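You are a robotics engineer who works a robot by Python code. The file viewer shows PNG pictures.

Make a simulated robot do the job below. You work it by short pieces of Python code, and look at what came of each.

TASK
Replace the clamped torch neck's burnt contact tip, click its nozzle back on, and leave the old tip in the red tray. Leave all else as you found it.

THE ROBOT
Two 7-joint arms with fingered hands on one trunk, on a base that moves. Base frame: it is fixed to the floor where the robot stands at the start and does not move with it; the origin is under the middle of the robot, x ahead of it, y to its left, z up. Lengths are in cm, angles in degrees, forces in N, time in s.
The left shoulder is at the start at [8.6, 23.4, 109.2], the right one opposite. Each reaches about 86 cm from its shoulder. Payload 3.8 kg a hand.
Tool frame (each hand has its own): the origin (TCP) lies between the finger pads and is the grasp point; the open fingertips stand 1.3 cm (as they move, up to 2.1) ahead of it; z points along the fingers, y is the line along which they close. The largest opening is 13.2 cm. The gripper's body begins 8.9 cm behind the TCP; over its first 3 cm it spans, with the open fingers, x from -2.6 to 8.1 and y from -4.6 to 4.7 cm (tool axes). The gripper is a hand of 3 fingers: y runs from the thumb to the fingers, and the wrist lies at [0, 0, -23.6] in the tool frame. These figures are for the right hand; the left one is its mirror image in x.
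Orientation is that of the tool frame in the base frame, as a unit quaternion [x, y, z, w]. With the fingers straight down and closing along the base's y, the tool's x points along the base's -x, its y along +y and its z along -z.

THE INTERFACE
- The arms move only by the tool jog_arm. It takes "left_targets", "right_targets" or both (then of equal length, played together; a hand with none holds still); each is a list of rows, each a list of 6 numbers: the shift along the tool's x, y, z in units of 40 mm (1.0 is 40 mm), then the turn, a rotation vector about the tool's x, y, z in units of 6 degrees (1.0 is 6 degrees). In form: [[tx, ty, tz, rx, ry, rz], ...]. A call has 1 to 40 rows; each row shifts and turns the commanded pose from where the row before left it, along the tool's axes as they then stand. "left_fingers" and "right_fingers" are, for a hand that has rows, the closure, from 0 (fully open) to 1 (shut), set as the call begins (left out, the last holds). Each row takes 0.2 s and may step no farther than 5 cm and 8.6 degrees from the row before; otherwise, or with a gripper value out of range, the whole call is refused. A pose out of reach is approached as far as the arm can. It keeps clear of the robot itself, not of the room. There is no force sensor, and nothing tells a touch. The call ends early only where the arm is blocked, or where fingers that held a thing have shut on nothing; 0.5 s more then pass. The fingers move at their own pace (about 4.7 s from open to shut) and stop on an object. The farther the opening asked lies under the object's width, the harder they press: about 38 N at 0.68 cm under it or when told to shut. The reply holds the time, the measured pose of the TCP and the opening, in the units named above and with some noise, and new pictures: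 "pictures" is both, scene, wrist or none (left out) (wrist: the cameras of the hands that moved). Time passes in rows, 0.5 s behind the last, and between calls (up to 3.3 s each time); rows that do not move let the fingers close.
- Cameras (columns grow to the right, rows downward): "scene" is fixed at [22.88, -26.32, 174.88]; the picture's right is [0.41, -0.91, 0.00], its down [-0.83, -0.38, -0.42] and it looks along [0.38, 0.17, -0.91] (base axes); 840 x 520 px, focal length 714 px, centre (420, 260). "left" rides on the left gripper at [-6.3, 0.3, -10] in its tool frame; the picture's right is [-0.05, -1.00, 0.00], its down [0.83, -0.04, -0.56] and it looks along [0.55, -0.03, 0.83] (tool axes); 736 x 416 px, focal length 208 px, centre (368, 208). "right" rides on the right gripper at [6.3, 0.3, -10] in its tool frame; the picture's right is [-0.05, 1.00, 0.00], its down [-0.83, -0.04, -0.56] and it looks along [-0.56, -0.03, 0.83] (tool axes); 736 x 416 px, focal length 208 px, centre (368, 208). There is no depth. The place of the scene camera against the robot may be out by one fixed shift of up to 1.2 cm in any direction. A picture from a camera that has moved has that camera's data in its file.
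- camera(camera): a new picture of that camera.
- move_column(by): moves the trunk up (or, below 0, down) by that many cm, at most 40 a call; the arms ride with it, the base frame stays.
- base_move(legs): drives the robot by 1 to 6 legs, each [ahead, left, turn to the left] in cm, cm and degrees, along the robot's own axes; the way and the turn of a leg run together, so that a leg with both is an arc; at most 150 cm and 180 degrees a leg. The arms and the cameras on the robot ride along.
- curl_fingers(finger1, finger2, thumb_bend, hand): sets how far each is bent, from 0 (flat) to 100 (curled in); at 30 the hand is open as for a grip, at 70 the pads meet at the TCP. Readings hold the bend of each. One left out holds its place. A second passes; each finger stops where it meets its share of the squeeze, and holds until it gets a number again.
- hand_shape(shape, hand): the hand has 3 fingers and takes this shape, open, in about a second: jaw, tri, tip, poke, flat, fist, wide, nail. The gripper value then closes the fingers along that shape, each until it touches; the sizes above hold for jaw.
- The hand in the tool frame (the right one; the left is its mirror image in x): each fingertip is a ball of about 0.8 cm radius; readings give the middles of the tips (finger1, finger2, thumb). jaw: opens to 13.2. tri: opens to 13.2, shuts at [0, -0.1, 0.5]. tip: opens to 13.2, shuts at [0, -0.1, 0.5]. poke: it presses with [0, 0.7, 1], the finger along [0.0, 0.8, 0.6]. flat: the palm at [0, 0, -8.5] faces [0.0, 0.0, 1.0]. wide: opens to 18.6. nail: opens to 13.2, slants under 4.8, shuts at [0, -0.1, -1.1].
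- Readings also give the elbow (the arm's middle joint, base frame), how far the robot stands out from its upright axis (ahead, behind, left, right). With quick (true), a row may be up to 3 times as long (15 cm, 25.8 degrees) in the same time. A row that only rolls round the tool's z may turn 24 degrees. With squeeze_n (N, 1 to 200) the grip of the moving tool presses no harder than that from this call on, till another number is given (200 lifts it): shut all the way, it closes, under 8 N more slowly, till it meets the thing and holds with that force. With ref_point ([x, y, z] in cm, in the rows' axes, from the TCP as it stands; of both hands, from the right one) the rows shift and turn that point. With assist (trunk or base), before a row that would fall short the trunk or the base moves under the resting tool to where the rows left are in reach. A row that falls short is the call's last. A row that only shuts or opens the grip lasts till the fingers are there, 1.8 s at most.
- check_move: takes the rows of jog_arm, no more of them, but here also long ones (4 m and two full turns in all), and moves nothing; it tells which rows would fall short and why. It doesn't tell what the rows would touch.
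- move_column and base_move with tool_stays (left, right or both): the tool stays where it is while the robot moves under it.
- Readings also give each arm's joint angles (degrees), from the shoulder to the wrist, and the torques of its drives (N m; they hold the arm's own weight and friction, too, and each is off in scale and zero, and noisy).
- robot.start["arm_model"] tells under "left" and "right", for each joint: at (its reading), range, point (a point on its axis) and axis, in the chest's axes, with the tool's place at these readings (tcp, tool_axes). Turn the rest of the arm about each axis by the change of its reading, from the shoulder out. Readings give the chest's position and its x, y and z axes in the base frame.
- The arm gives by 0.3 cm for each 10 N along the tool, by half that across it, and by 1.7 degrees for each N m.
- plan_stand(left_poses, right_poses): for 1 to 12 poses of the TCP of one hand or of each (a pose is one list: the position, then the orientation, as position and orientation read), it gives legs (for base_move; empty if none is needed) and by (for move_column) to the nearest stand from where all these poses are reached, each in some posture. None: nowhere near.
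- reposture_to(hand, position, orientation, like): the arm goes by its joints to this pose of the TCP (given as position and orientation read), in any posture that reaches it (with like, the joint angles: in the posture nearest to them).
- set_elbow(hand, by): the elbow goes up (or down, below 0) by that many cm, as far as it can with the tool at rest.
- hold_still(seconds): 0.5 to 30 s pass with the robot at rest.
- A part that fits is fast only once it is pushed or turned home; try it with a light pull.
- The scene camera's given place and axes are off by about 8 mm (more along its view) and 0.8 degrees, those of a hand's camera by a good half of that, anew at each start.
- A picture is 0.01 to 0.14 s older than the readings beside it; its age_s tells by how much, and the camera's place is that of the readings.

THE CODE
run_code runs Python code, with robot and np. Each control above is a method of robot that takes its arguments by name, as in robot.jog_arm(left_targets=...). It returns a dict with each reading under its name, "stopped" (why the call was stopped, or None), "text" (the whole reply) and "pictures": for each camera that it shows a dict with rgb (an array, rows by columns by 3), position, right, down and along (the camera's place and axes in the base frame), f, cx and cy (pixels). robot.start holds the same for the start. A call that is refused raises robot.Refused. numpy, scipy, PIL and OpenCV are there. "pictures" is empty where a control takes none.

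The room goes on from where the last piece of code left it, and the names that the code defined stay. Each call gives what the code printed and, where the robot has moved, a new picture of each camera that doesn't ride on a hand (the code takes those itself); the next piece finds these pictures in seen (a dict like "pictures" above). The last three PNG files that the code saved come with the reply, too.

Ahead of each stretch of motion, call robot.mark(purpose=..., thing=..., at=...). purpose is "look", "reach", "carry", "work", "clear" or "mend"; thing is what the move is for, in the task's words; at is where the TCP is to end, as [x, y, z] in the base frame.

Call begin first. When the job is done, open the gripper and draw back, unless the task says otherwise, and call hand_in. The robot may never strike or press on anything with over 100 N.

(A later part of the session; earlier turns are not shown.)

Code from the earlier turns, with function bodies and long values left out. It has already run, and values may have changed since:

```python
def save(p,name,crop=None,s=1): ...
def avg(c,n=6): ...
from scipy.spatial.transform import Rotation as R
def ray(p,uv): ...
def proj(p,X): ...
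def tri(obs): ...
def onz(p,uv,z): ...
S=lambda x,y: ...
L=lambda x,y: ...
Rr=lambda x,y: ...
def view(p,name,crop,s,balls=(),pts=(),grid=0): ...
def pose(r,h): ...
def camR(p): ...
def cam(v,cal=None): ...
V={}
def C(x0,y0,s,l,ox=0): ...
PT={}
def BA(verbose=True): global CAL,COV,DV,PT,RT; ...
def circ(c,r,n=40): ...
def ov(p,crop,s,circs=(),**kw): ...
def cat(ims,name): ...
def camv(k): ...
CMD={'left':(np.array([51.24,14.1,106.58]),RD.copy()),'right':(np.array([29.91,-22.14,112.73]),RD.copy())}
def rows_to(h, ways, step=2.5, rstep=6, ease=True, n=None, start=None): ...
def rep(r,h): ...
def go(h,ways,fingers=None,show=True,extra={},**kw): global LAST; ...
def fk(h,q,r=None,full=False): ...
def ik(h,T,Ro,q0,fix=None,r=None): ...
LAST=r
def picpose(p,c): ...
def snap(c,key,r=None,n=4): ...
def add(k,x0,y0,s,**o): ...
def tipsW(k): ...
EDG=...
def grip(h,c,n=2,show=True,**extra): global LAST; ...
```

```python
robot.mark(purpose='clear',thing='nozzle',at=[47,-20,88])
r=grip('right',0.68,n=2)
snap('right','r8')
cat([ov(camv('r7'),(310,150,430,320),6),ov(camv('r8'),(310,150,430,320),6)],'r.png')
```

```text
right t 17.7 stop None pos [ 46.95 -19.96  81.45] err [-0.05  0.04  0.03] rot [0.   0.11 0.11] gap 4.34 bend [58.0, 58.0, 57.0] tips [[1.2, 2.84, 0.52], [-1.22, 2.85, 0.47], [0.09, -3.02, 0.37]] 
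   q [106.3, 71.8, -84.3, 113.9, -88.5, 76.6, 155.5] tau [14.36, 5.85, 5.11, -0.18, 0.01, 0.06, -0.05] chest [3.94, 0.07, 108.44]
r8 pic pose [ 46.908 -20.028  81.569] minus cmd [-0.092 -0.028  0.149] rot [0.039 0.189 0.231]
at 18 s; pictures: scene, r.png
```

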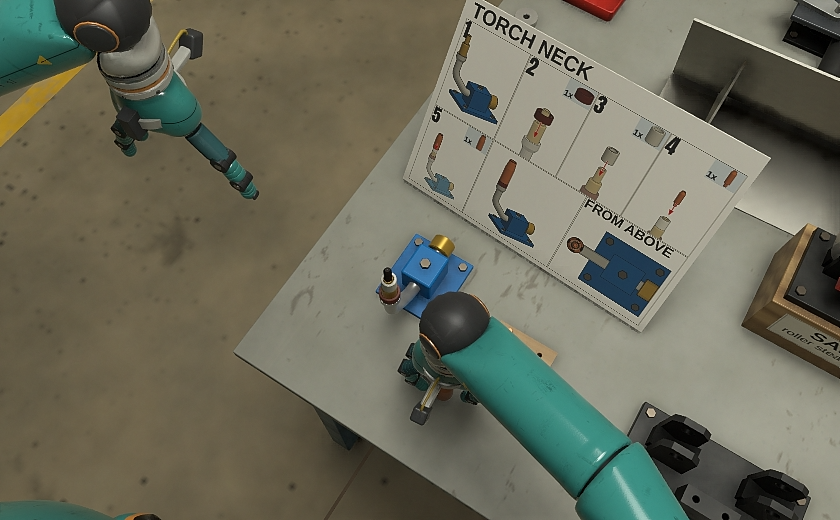

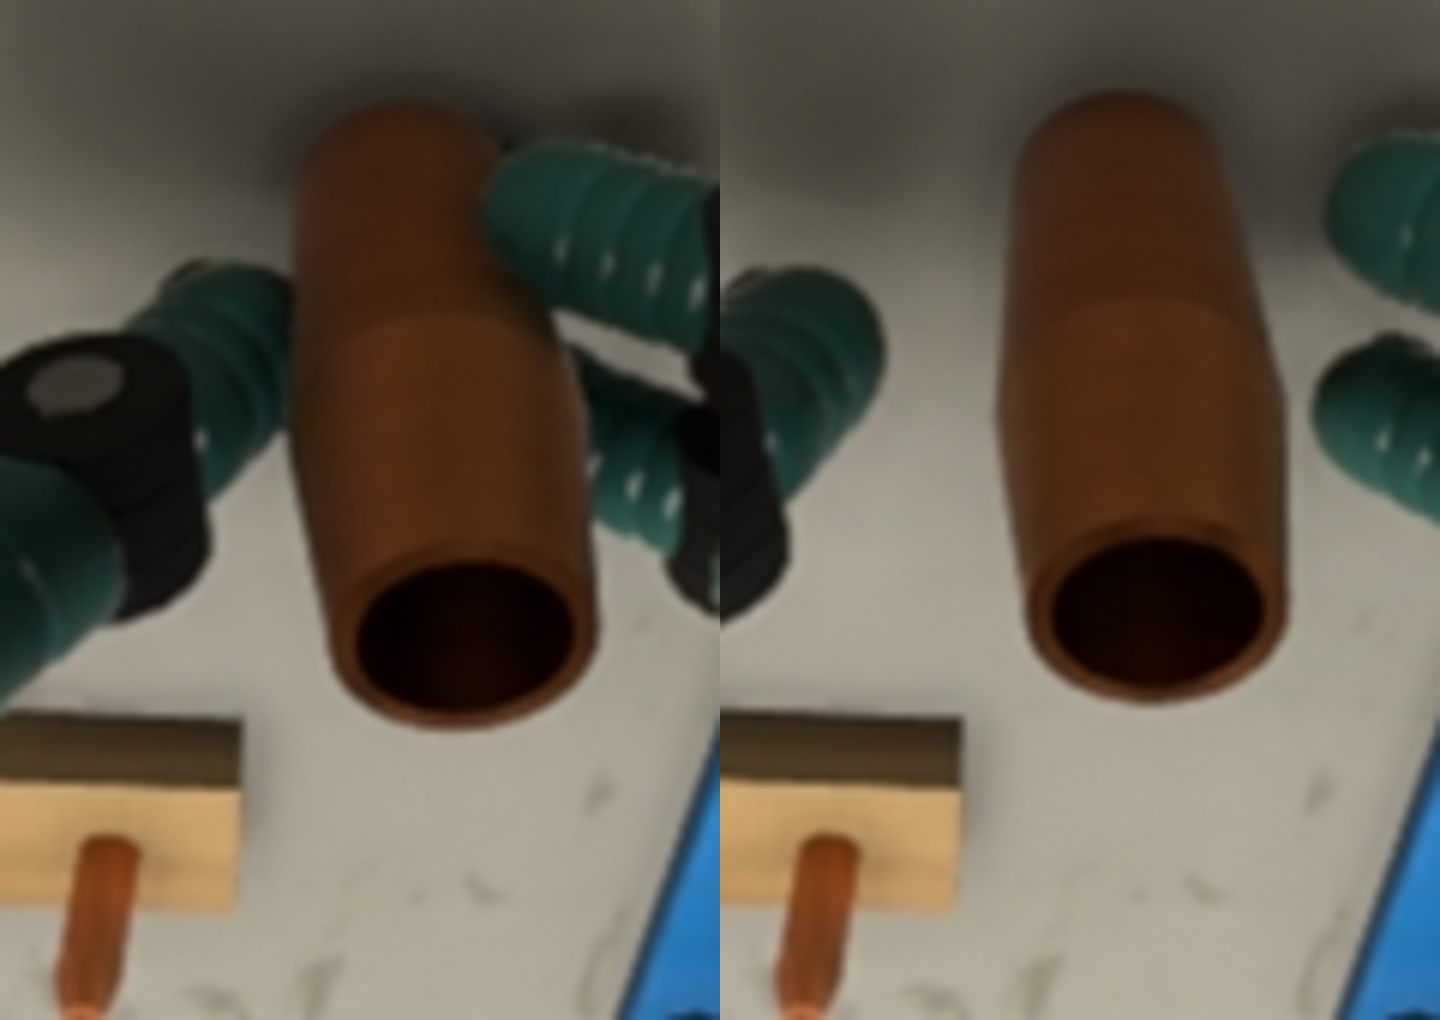

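```python
def go2(wl,wr,n,fl=None,fr=None,extra={},**kw):
    global LAST
    a={};ends={}
    for h,w,f in(('left',wl,fl),('right',wr,fr)):
        a[h+'_targets'],ends[h]=rows_to(h,w,n=n,**kw)
        if f is not None:a[h+'_fingers']=f
    r=robot.jog_arm(**a,**extra);CMD.update(ends);LAST=r;rep(r,'left');rep(r,'right');return r
robot.mark(purpose='reach',thing='new contact tip',at=[57.5,-25.1,85.5])
r=go('right',[[47,-20,85.5],[47.8,-20.1,87.4],[51,-21.3,88],[55.5,-24.2,87],[57.5,-25.1,85.5]],step=2.5)
robot.mark(purpose='reach',thing='burnt contact tip',at=[52.28,-9.85,97.5])
r=robot.hand_shape(shape='tip',hand='left');print(r['left_fingertips'],r['left_bend'],r['time'])
r=go('left',[[52.1,-6,104],[52.28,-9.85,101.3]],fingers=0.78,n=17)
snap('right','r9');snap('left','l9');snap('scene','s9')
view(camv('r9'),'r.png',(0,0,736,416),2,pts=list(PT.values()))
view(camv('l9'),'l.png',(0,0,736,416),2,pts=list(PT.values()),balls=tipsW('l9'))
```

```text
right t 20.2 stop None pos [ 57.66 -24.94  85.58] err [0.16 0.16 0.08] rot [0.11 0.23 0.11] gap 4.15 bend [58.0, 58.0, 58.0] tips [[1.2, 2.84, 0.52], [-1.22, 2.85, 0.47], [0.09, -3.02, 0.37]] 
   q [109.5, 67.7, -82.4, 86.8, -82.1, 82.7, 132.7] tau [16.92, 6.52, 5.24, -0.75, -0.12, -0.03, 0.0] chest [3.96, 0.07, 108.39]
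[[-1.15, 7.41, 0.45], [1.18, 7.46, 0.5], [0.05, -7.49, 0.37]] [30.0, 30.0, 30.0] 21.1
left t 24.9 stop None pos [ 52.21  -9.81 101.34] err [-0.07  0.04  0.04] rot [-0.11  0.11  0.  ] gap 3.0 bend [61.0, 61.0, 61.0] tips [[-1.2, 2.32, 0.59], [1.1, 2.29, 0.51], [0.02, -2.34, 0.39]] 
   q [134.2, 21.7, -75.3, 58.5, -74.6, 99.1, -22.4] tau [16.43, 5.57, 5.12, -1.44, -0.17, -0.05, 0.05] chest [4.0, 0.03, 108.18]
r9 pic pose [ 57.589 -25.148  85.606] minus cmd [ 0.089 -0.048  0.106] rot [0.096 0.127 0.234]
l9 pic pose [ 52.203  -9.69  101.375] minus cmd [-0.077  0.16   0.075] rot [-0.021  0.041  0.058]
at 25 s; pictures: scene, r.png, l.png
```

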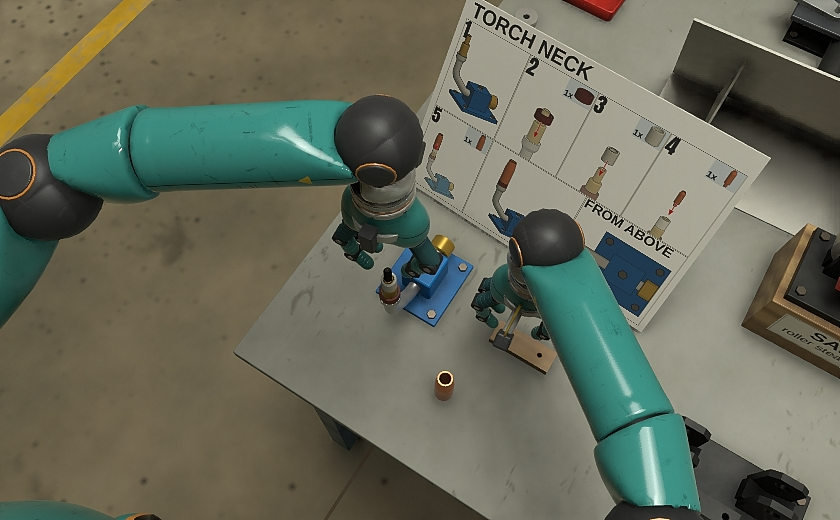

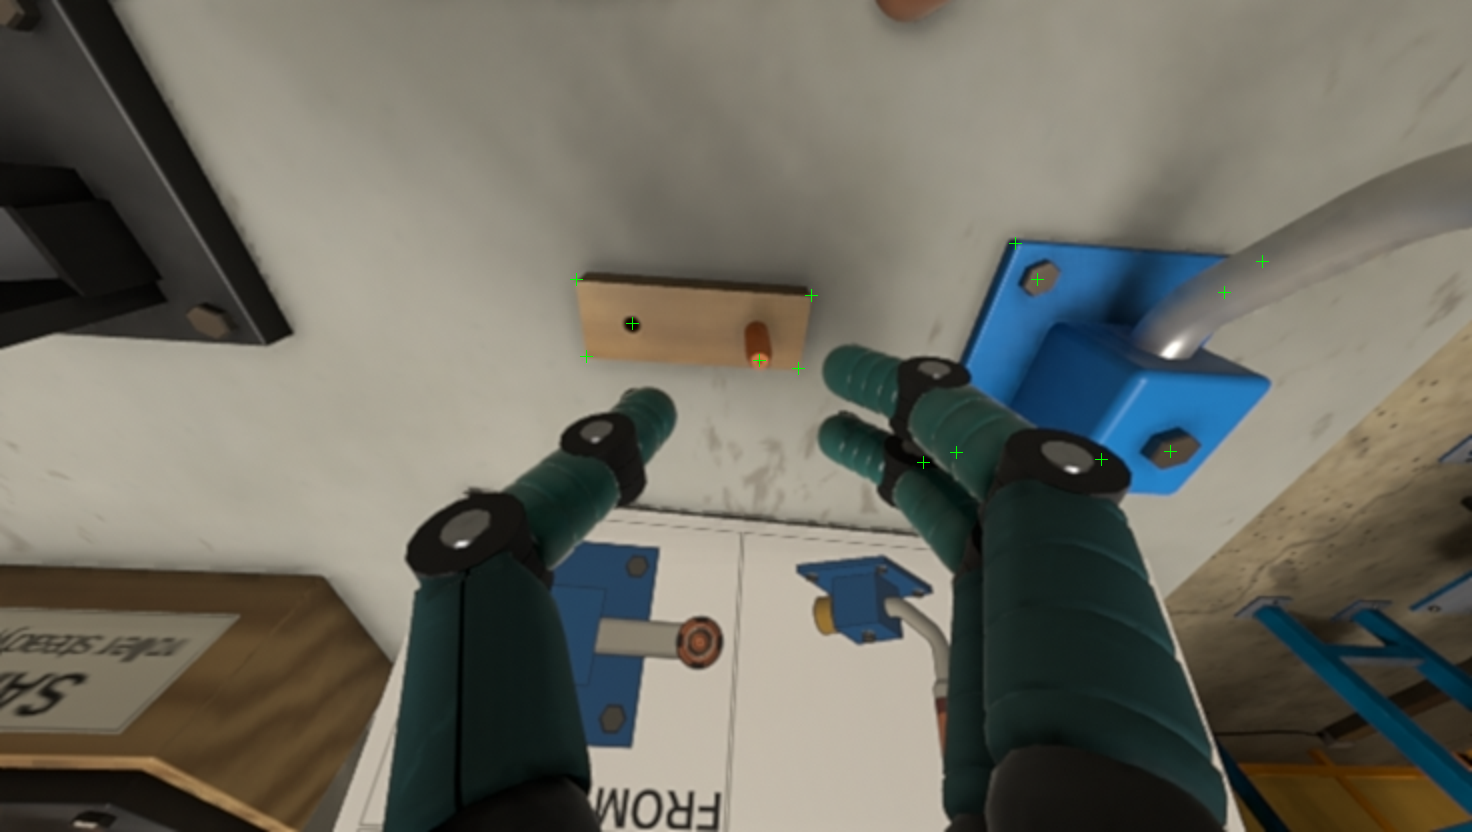

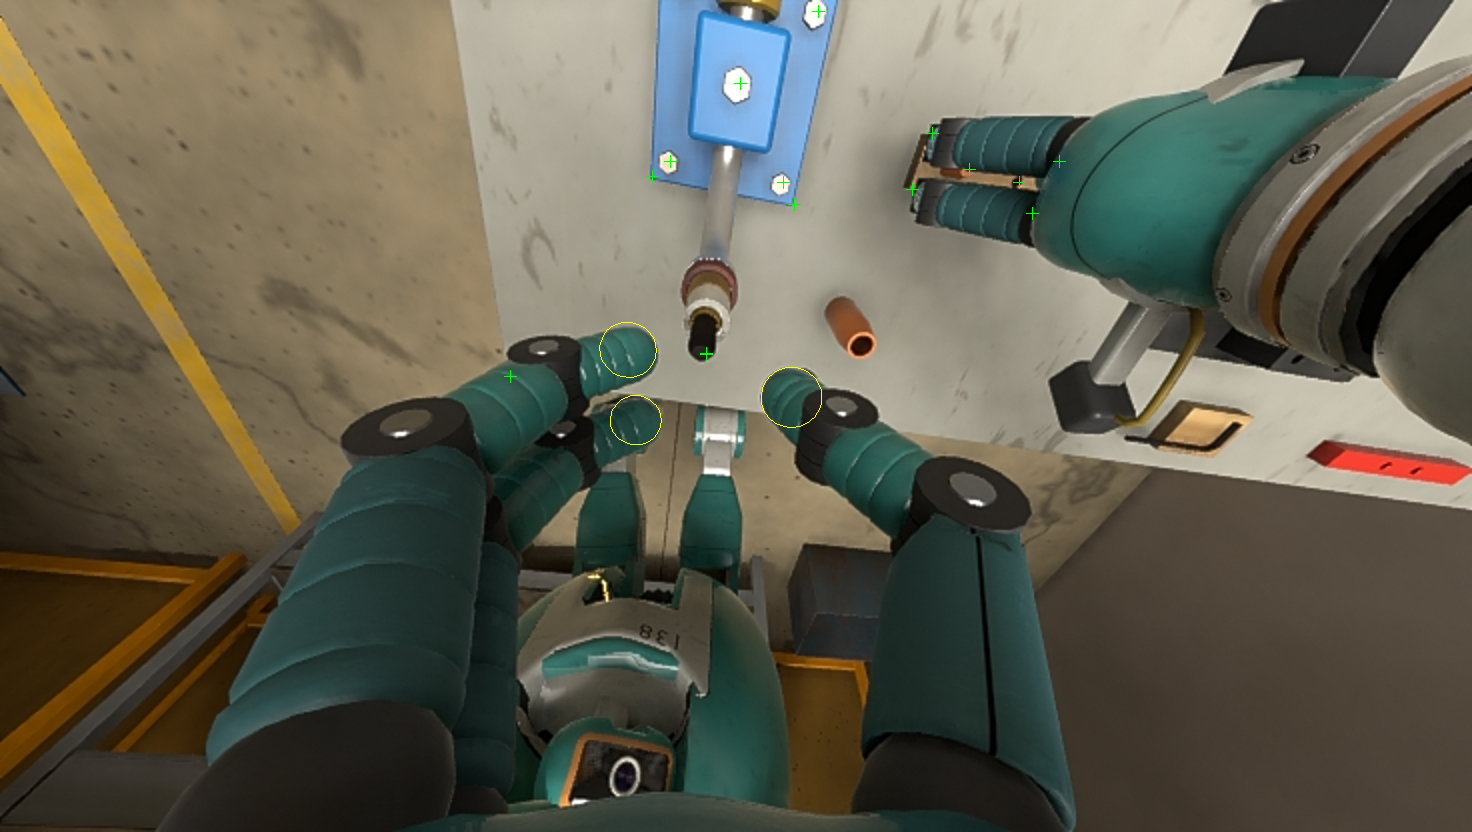

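```python
view(camv('l9'),'a.png',(290,115,420,235),11)
view(camv('l9'),'b.png',(315,0,430,115),11)
cat([view(camv('r9'),None,(280,130,445,245),6),view(camv('r9'),None,(495,115,615,245),5)],'c.png')
```

```text
at 25 s; pictures: a.png, b.png, c.png
```

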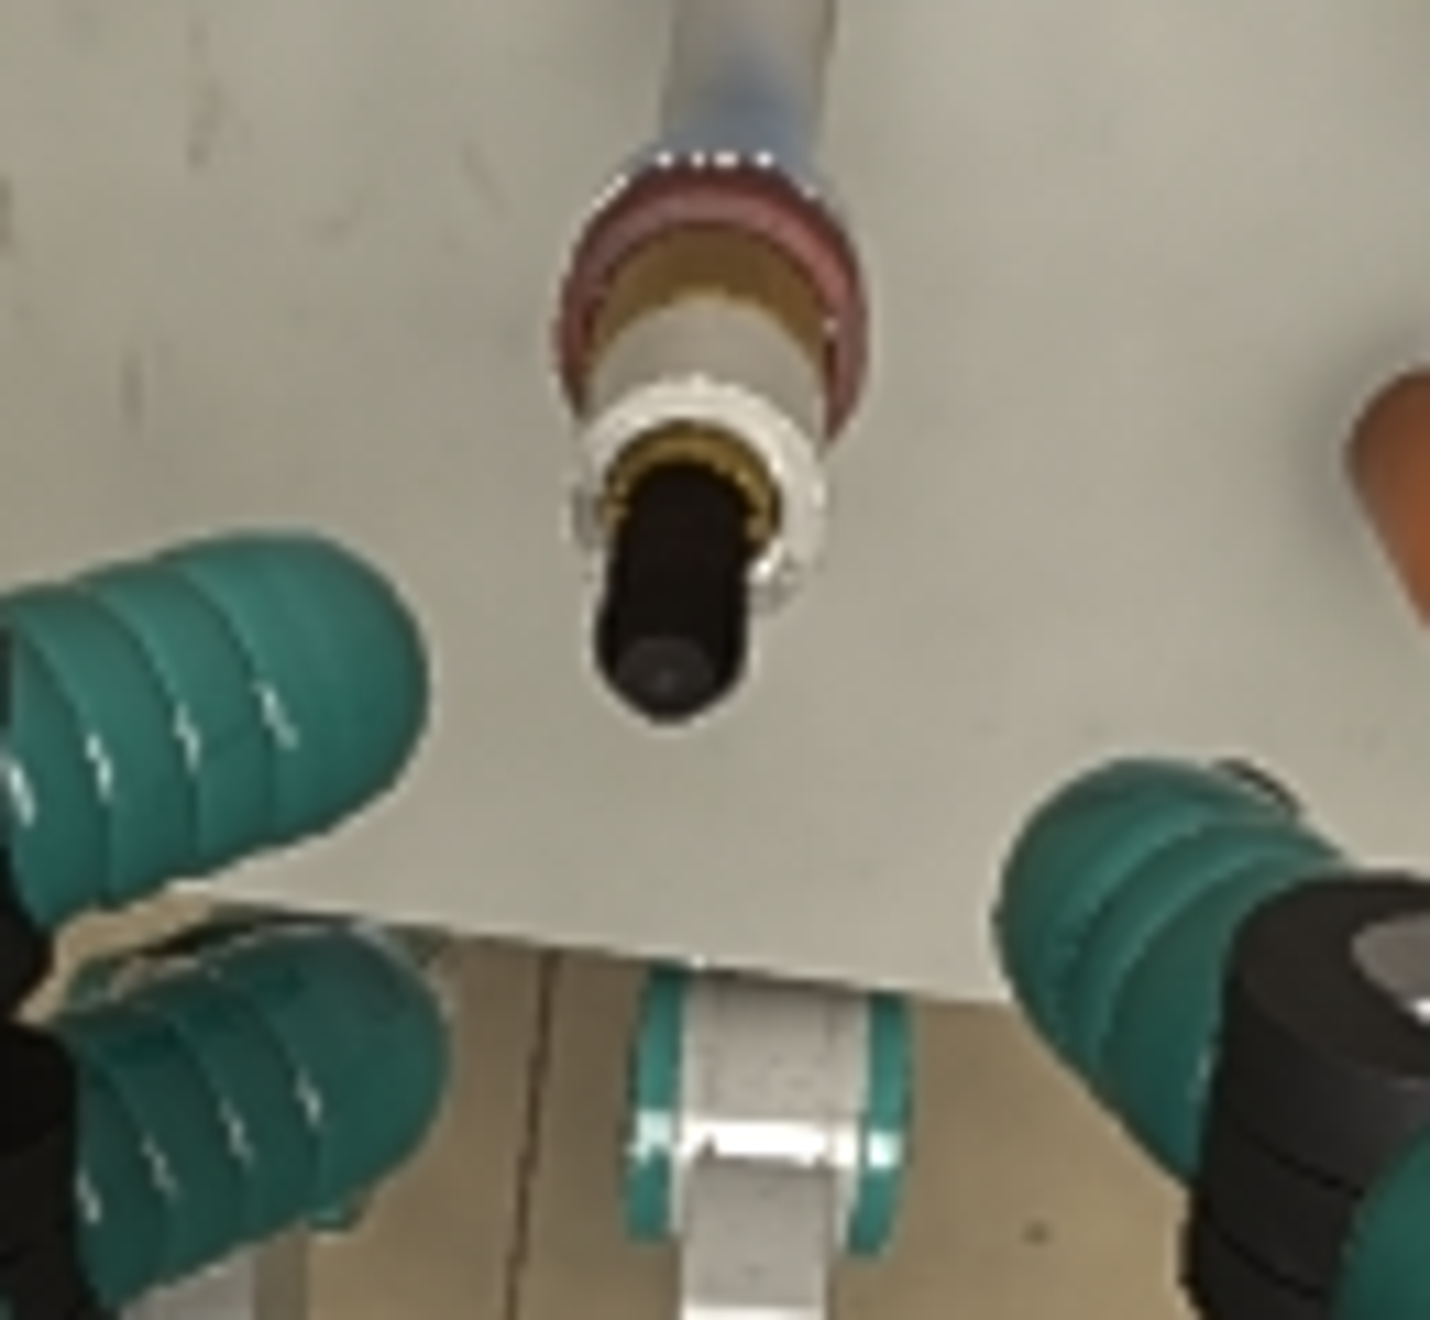

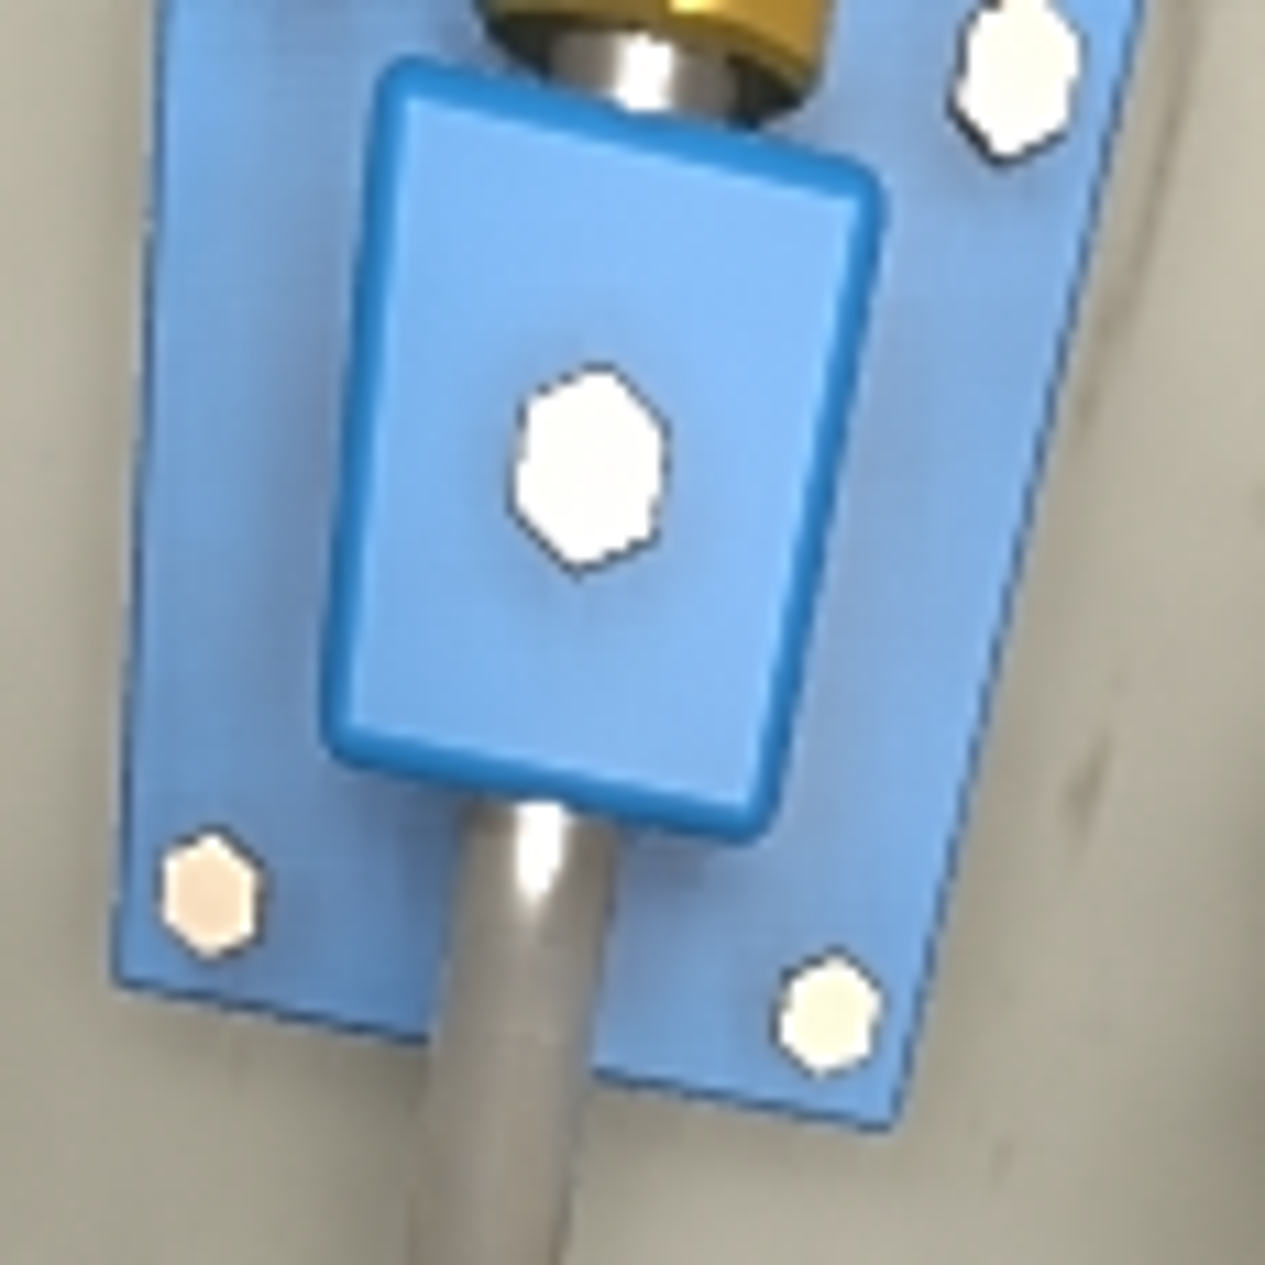

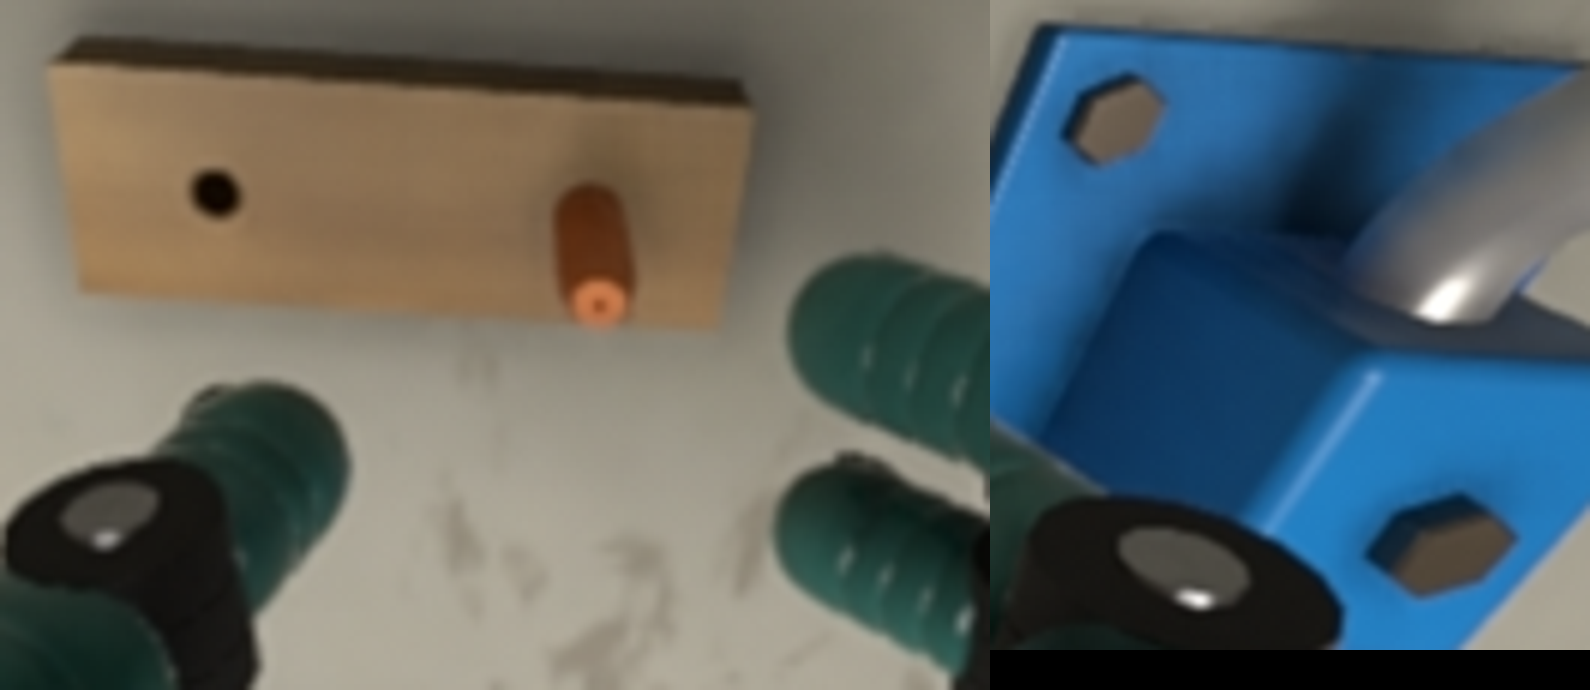

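```python
def fixpose(k,cmd,reading):
    T,Rm=V[k]['pose'];V[k]['pose']=(0.4*np.array(cmd)+0.3*T+0.3*np.array(reading),Rm)
fixpose('r0',[29.91,-22.14,112.73],[29.89,-22.15,112.76]);fixpose('l0',[51.24,14.1,106.58],[51.22,14.07,106.56])
fixpose('r1',[52.3,-9.72,105],[52.27,-9.82,104.82]);fixpose('r2',[52.33,-9.58,95.02],[52.23,-9.63,95.01])
fixpose('r5',[52.33,-9.76,103.32],[52.48,-9.78,103.33]);fixpose('r6',[47,-20.02,82.82],[46.91,-20.11,82.82]);fixpose('r8',[47,-20.02,81.44],[46.95,-19.96,81.45])
fixpose('r9',[57.5,-25.12,85.52],[57.66,-24.94,85.58]);fixpose('l9',[52.28,-9.85,101.3],[52.21,-9.81,101.34])
def snap(c,key,r=None,n=4):
    r=r or LAST;p=avg(c,n);v=dict(cam=c,rgb=p['rgb'],f=p['f'],cx=p['cx'],cy=p['cy'],raw=p)
    if c!='scene':
        T,Rm=picpose(p,c);T2,R2=pose(r,c);print(key,'pic-cmd',T-CMD[c][0],'read-cmd',T2-CMD[c][0],'rot',np.degrees(R.from_matrix(Rm@CMD[c][1].T).as_rotvec()))
        v.update(pose=(0.4*CMD[c][0]+0.3*T+0.3*T2,Rm),tips=np.array(r[c+'_fingertips']),cmd=CMD[c])
    V[key]=v;return v
V['l9']['tips']=np.array([[-1.19,2.28,0.51],[1.19,2.28,0.51],[0,-2.36,0.41]])
add('l9',290,115,11,old_top=(664,678))
add('l9',315,0,11,bolt_top=(590,471),bolt_nl=(211,896),bolt_nr=(828,1016),bolt_fr=(1017,74),plate_nl=(112,987),plate_nr=(899,1137))
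add('r9',280,130,6,tip_top=(599,304),hole=(216,193),blk_nr=(49,63),blk_nl=(754,108),blk_fl=(720,329),blk_fr=(80,292))
add('r9',495,115,5,bolt_nr=(1121-990,125),bolt_top=(1456-990,560),plate_nr=(1056-990,31))
add('r6',310,150,6,tip_top=(101,928),blk_nl=(254,717),blk_fl=(244,843),bolt_fr=(684,985))
EDG+=[('l9','l9',0,C(290,115,11,[(290,533),(350,555),(400,600),(428,665),(420,730),(380,792)])),
('l9','l9',1,C(290,115,11,[(340,930),(395,955),(432,1000),(446,1060),(432,1125),(390,1175)])),
('l9','l9',2,C(290,115,11,[(1150,758),(1090,775),(1035,820),(1002,880),(998,940),(1025,1010)]))]
BA()
```

```text
res blk_fl r1 [ 0.034 -0.741]
  edge r0 2 [0.039 0.042 0.02  0.044 0.063]
  edge r2 0 [-0.077 -0.077 -0.061 -0.018  0.024  0.061]
  edge r2 2 [-0.05  -0.028 -0.022 -0.008 -0.012]
  edge l9 0 [-0.071 -0.051 -0.015  0.025  0.031  0.039]
cost 49.03574683052746 215 [0.764 0.882]
scene [ 1.042 -0.722 -0.783 -0.141 -0.374 -0.942] [0.176 0.162 0.116 0.113 0.107 0.081]
left [ 0.063 -0.645  0.003  0.058  0.442  0.537] [0.035 0.032 0.04  0.127 0.1   0.089]
right [ 0.501 -0.408  0.227 -0.373  0.219  0.178] [0.034 0.031 0.045 0.096 0.088 0.085]
noz_top [52.286 -9.4   98.558] [0.03  0.029 0.042]
bolt_top [ 60.694 -10.402  84.244] [0.042 0.037 0.054]
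bolt_nr [ 56.002 -13.642  79.313] [0.045 0.039 0.058]
bolt_fl [65.416 -7.137 79.284] [0.056 0.046 0.065]
bolt_fr [ 64.519 -14.66   79.299] [0.055 0.042 0.064]
tip_top [ 57.503 -24.61   82.033] [0.049 0.039 0.061]
hole [ 56.884 -29.565  79.456] [0.054 0.047 0.074]
blk_nl [ 56.114 -22.42   79.448] [0.056 0.049 0.075]
blk_nr [ 55.068 -31.334  79.462] [0.058 0.058 0.077]
blk_fr [ 58.218 -31.736  79.452] [0.063 0.059 0.077]
blk_fl [ 59.281 -22.801  79.457] [0.063 0.048 0.074]
tbl_corner [39.433  9.102 77.873] [0.076 0.082 0.156]
plate_nl [55.897 -4.806 78.798] [0.058 0.051 0.078]
plate_nr [ 54.713 -14.711  78.785] [0.052 0.047 0.074]
plate_fr [ 65.552 -15.968  78.787] [0.07  0.063 0.078]
bolt_nl [56.896 -6.125 79.294] [0.048 0.04  0.071]
old_top [52.279 -9.4   98.364] [0.028 0.029 0.04 ]
at 25 s; pictures: none, as the robot has not moved
```

```python
robot.mark(purpose='reach',thing='burnt contact tip',at=[51.68,-9.45,97.7])
r=go('left',[[51.75,-9.5,99.8],[51.68,-9.45,97.7]],fingers=0.87,n=6,extra=dict(squeeze_n=12))
snap('left','l10');snap('scene','s10')
AX=np.array([52.28,-9.40,0]);Z=np.array([0,0,1.])
cs=[(AX+98.37*Z,0.3),(AX+97.9*Z,0.475),(AX+95.8*Z,0.475),(AX+95.8*Z,0.9)]
ov(camv('l10'),(300,130,420,240),10,cs,balls=tipsW('l10')).save('l.png')
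ov(camv('s10'),(340,220,440,320),8,cs,balls=tipsW('l10')).save('s.png')
```

```text
left t 26.4 stop None pos [51.72 -9.52 97.6 ] err [ 0.04 -0.07 -0.1 ] rot [-0.11  0.11  0.  ] gap 1.63 bend [65.0, 65.0, 65.0] tips [[-1.19, 1.73, 0.61], [1.15, 1.67, 0.65], [0.03, -1.8, 0.39]] 
   q [130.7, 23.5, -76.4, 65.2, -76.1, 95.5, -19.1] tau [17.05, 5.81, 4.96, -0.99, -0.08, -0.05, 0.03] chest [4.0, 0.03, 108.17]
l10 pic-cmd [0.04  0.163 0.091] read-cmd [ 0.04 -0.07 -0.1 ] rot [-0.096  0.001  0.004]
at 26 s; pictures: scene, l.png, s.png
```

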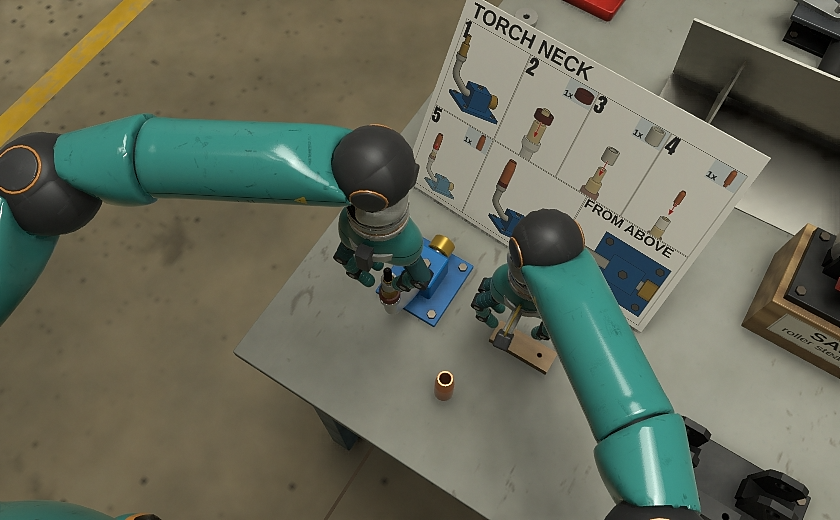

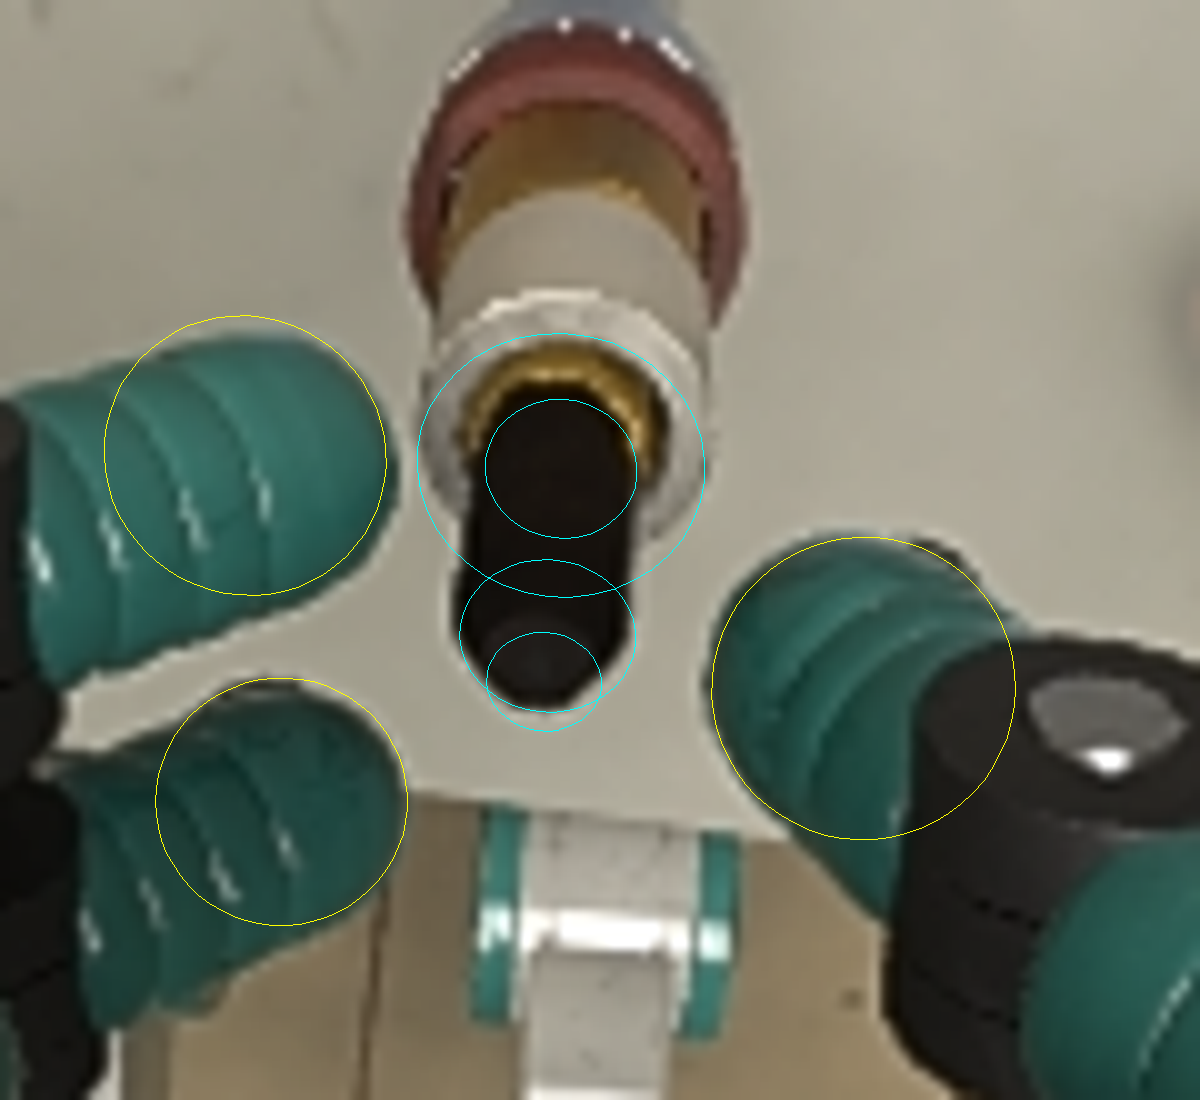

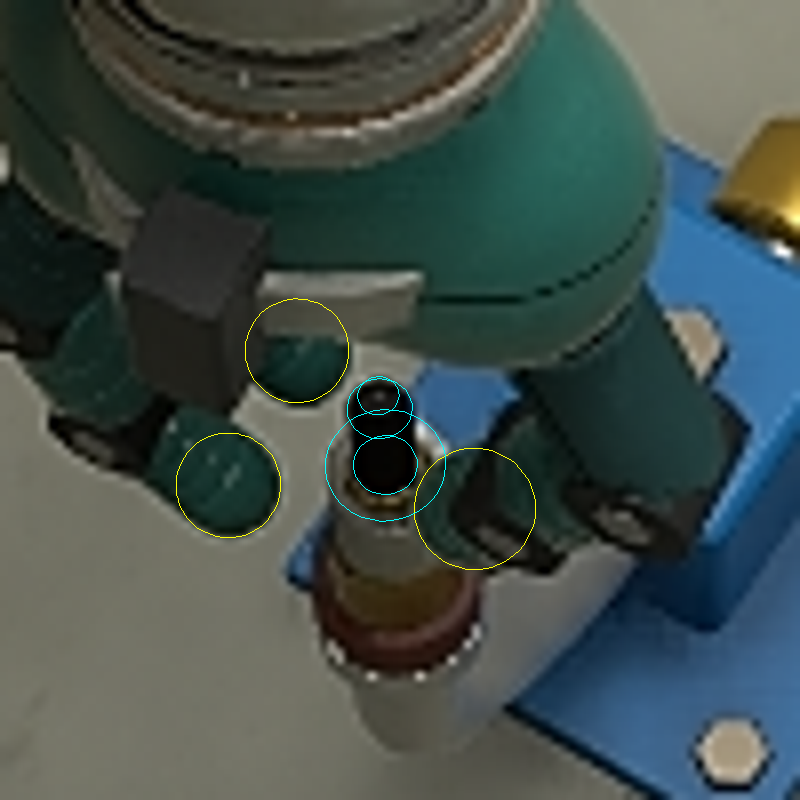

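```python
r=go('left',[[51.76,-9.45,97.6]],n=1)
def curl(h,**k):
    global LAST
    r=robot.curl_fingers(hand=h,**k);LAST=r;rep(r,h);return r
r=curl('left',finger1=71,thumb_bend=71)
snap('left','l11');snap('scene','s11')
ov(camv('l11'),(300,130,420,240),10,balls=tipsW('l11')).save('l.png')
ov(camv('s11'),(340,220,440,320),8,balls=tipsW('l11')).save('s.png')
```

```text
left t 26.8 stop None pos [51.73 -9.4  97.62] err [-0.03  0.05  0.02] rot [-0.11  0.11  0.  ] gap 1.66 bend [65.0, 65.0, 65.0] tips [[-1.19, 1.73, 0.61], [1.15, 1.67, 0.65], [0.03, -1.8, 0.39]] 
   q [130.7, 23.5, -76.4, 65.0, -76.2, 95.5, -19.3] tau [16.59, 5.2, 5.26, -1.59, -0.01, 0.12, 0.01] chest [4.0, 0.03, 108.17]
left t 28.1 stop None pos [51.8  -9.56 97.66] err [ 0.04 -0.11  0.06] rot [-0.11  0.11  0.  ] gap 0.72 bend [68.0, 65.0, 70.0] tips [[-1.28, 1.15, 0.57], [1.15, 1.67, 0.65], [-0.02, -0.87, 0.3]] 
   q [130.7, 23.4, -76.4, 64.9, -76.1, 95.5, -19.3] tau [16.6, 5.54, 4.34, -1.6, -0.19, 0.77, 0.1] chest [4.0, -0.01, 108.17]
l11 pic-cmd [-0.115 -0.127  0.194] read-cmd [ 0.04 -0.11  0.06] rot [-0.11   0.027 -0.022]
at 28 s; pictures: scene, l.png, s.png
```

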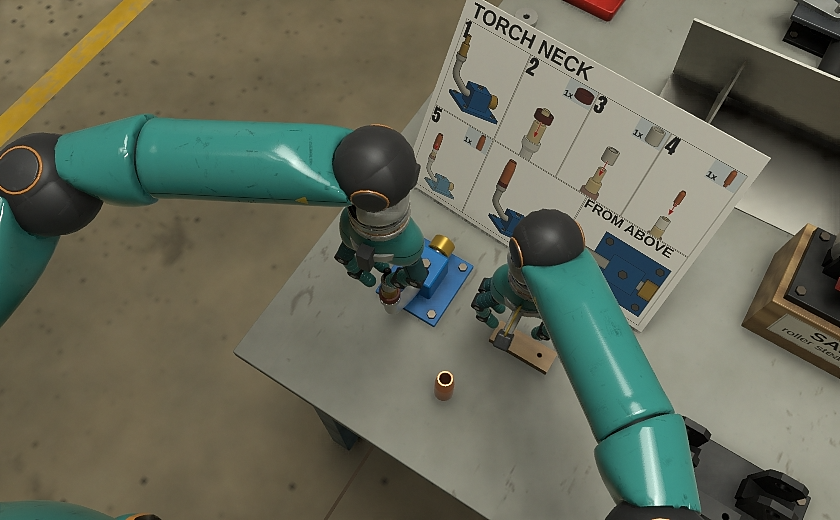

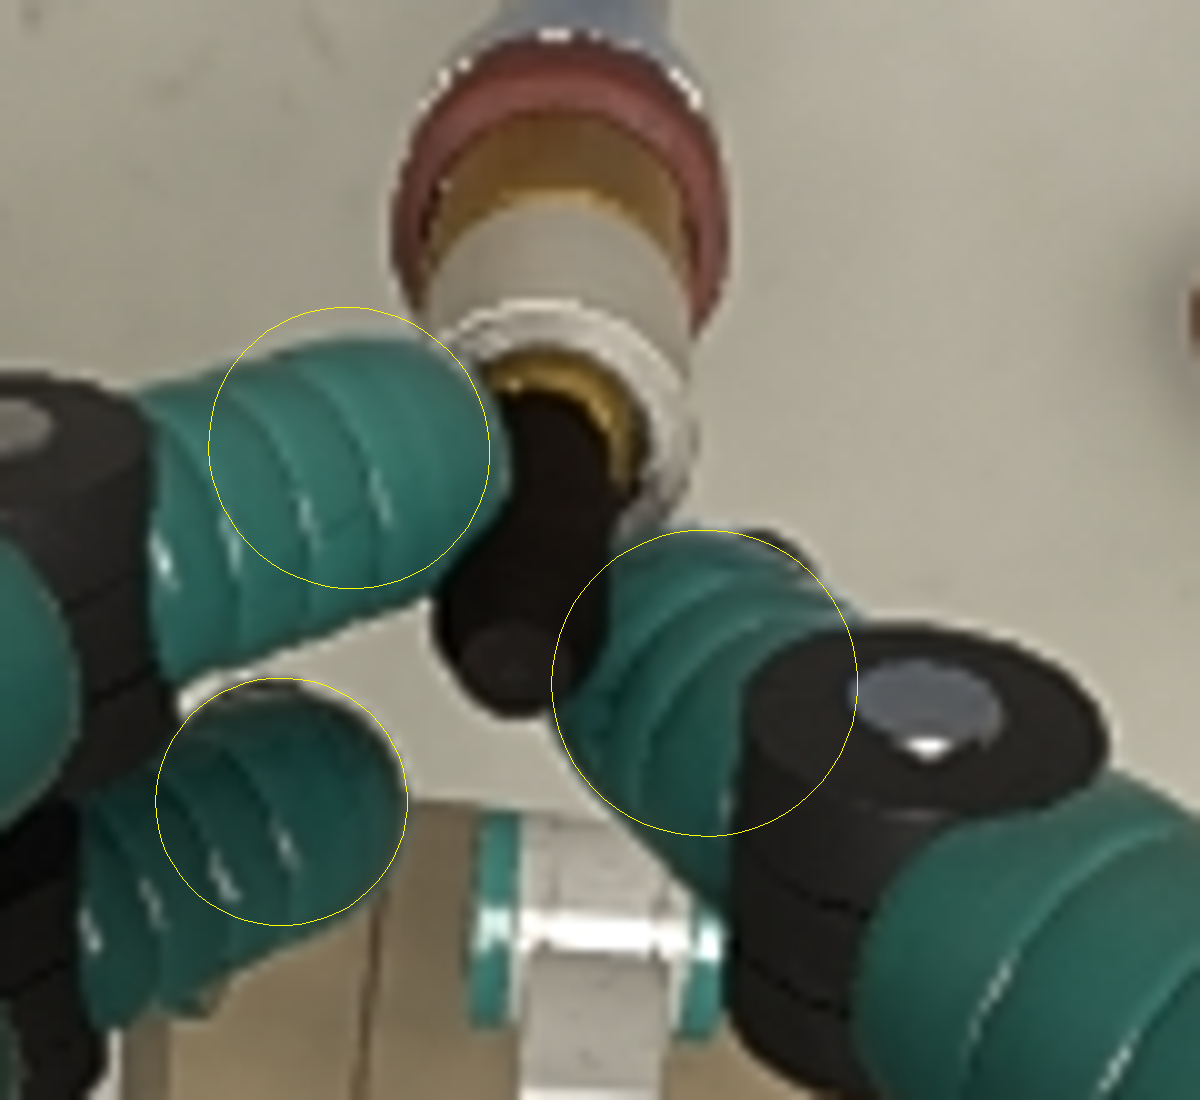

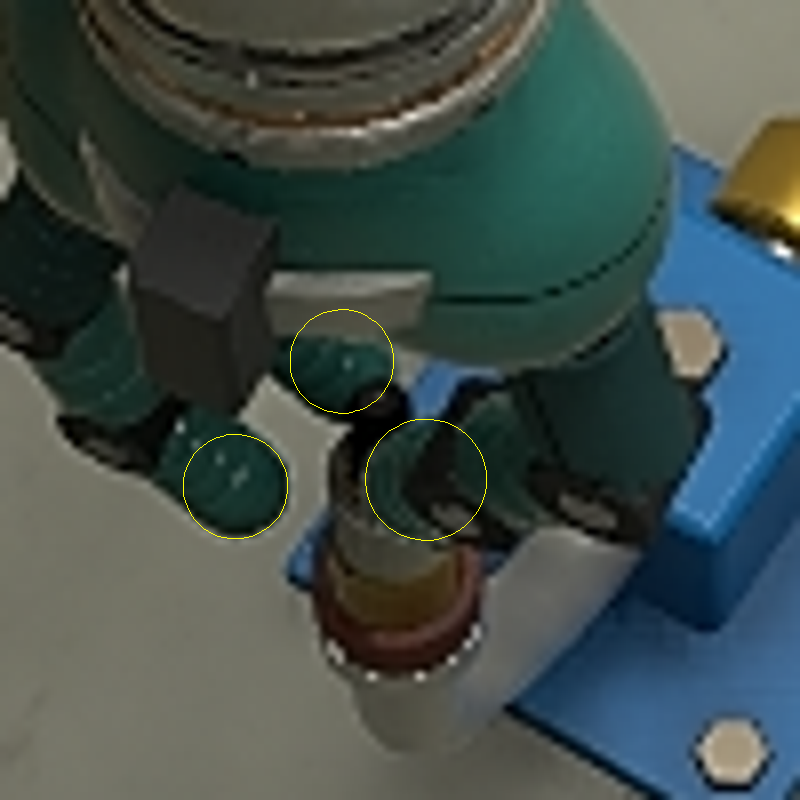

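```python
robot.mark(purpose='work',thing='burnt contact tip',at=[51.73,-9.6,100])
r=go('left',[[51.73,-9.6,97.65],[51.73,-9.6,98.2]],n=4,ease=False)
snap('left','l12');snap('scene','s12')
cat([ov(camv('l11'),(320,125,400,225),9),ov(camv('l12'),(320,125,400,225),9)],'l.png')
```

```text
left t 29.2 stop None pos [51.68 -9.59 97.87] err [-0.05  0.01 -0.33] rot [-0.11  0.23  0.  ] gap 0.76 bend [67.0, 65.0, 71.0] tips [[-1.21, 1.18, 0.65], [1.15, 1.67, 0.65], [-0.01, -0.71, 0.42]] 
   q [131.0, 22.9, -76.3, 64.1, -76.0, 95.9, -19.5] tau [19.8, 6.05, 6.67, -2.32, -0.19, 0.31, 0.01] chest [4.03, 0.01, 108.17]
l12 pic-cmd [-0.016 -0.104 -0.221] read-cmd [-0.05  0.01 -0.33] rot [ 0.096  0.09  -0.087]
at 29 s; pictures: scene, l.png
```

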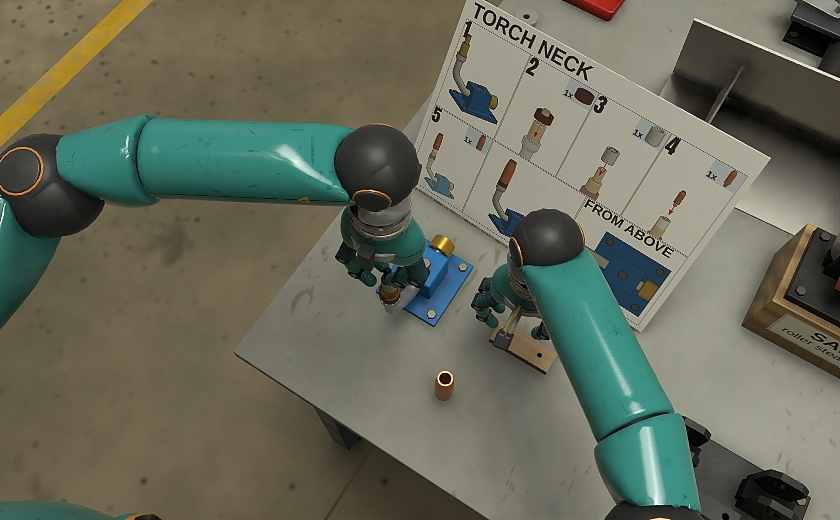

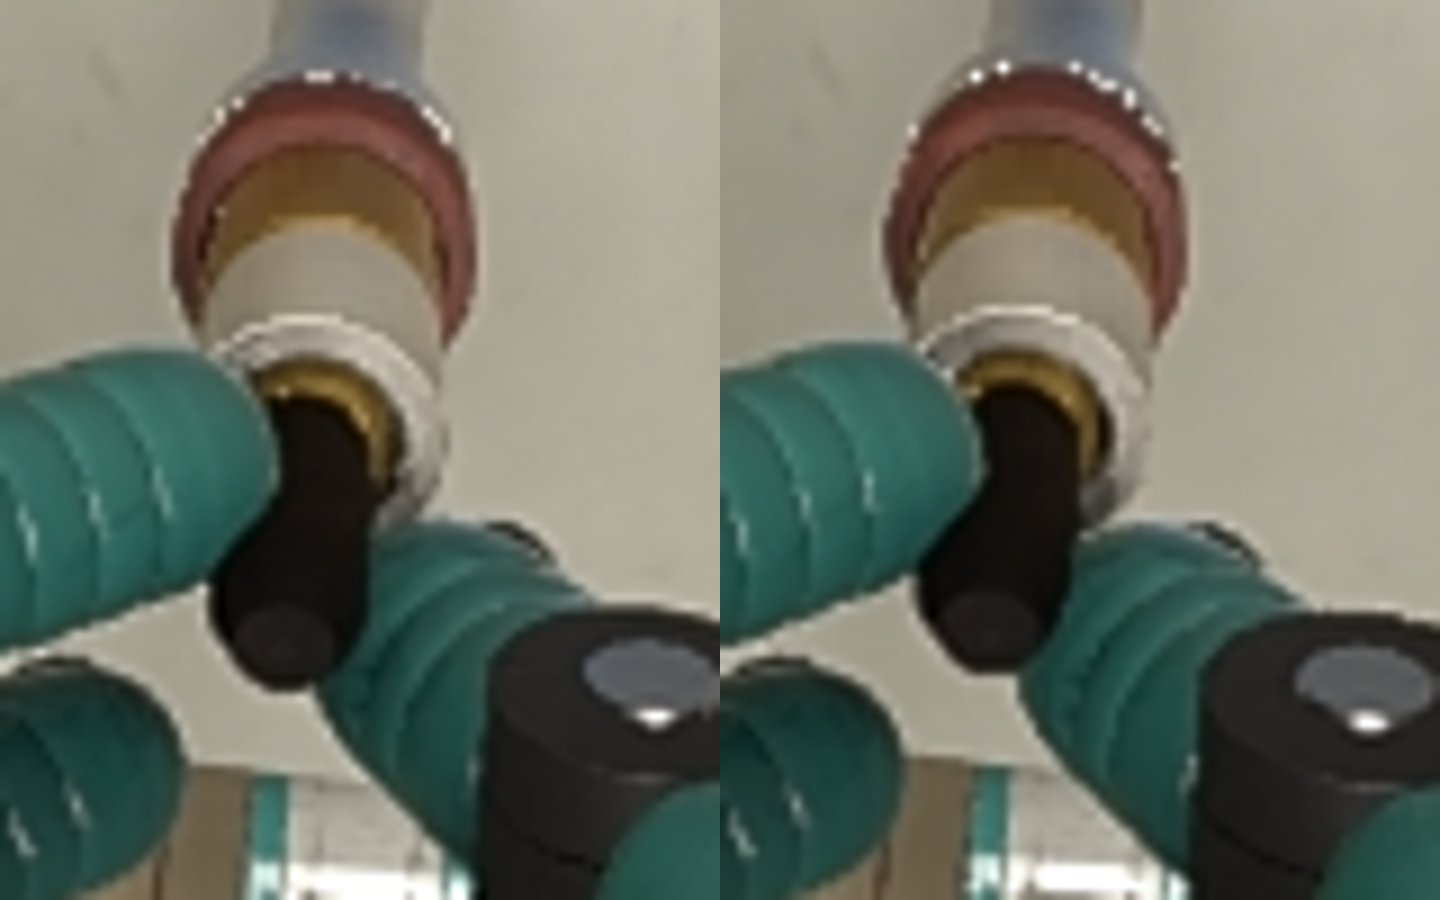

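```python
r=go('left',[[51.73,-9.63,98.55]],n=3,ease=False)
snap('left','l13')
cat([ov(camv('l12'),(320,125,400,225),9),ov(camv('l13'),(320,125,400,225),9)],'l.png')
```

```text
left t 30.1 stop None pos [51.66 -9.65 98.53] err [-0.07 -0.02 -0.02] rot [-0.11  0.11  0.  ] gap 0.63 bend [67.0, 65.0, 72.0] tips [[-1.21, 1.18, 0.65], [1.15, 1.67, 0.65], [0.06, -0.57, 0.25]] 
   q [131.5, 23.0, -76.0, 63.8, -75.8, 96.3, -19.6] tau [18.29, 6.32, 5.79, -1.83, -0.11, 0.47, -0.09] chest [4.0, 0.01, 108.18]
l13 pic-cmd [-0.04   0.039  0.038] read-cmd [-0.07 -0.02 -0.02] rot [-0.182  0.06  -0.002]
at 30 s; pictures: scene, l.png
```

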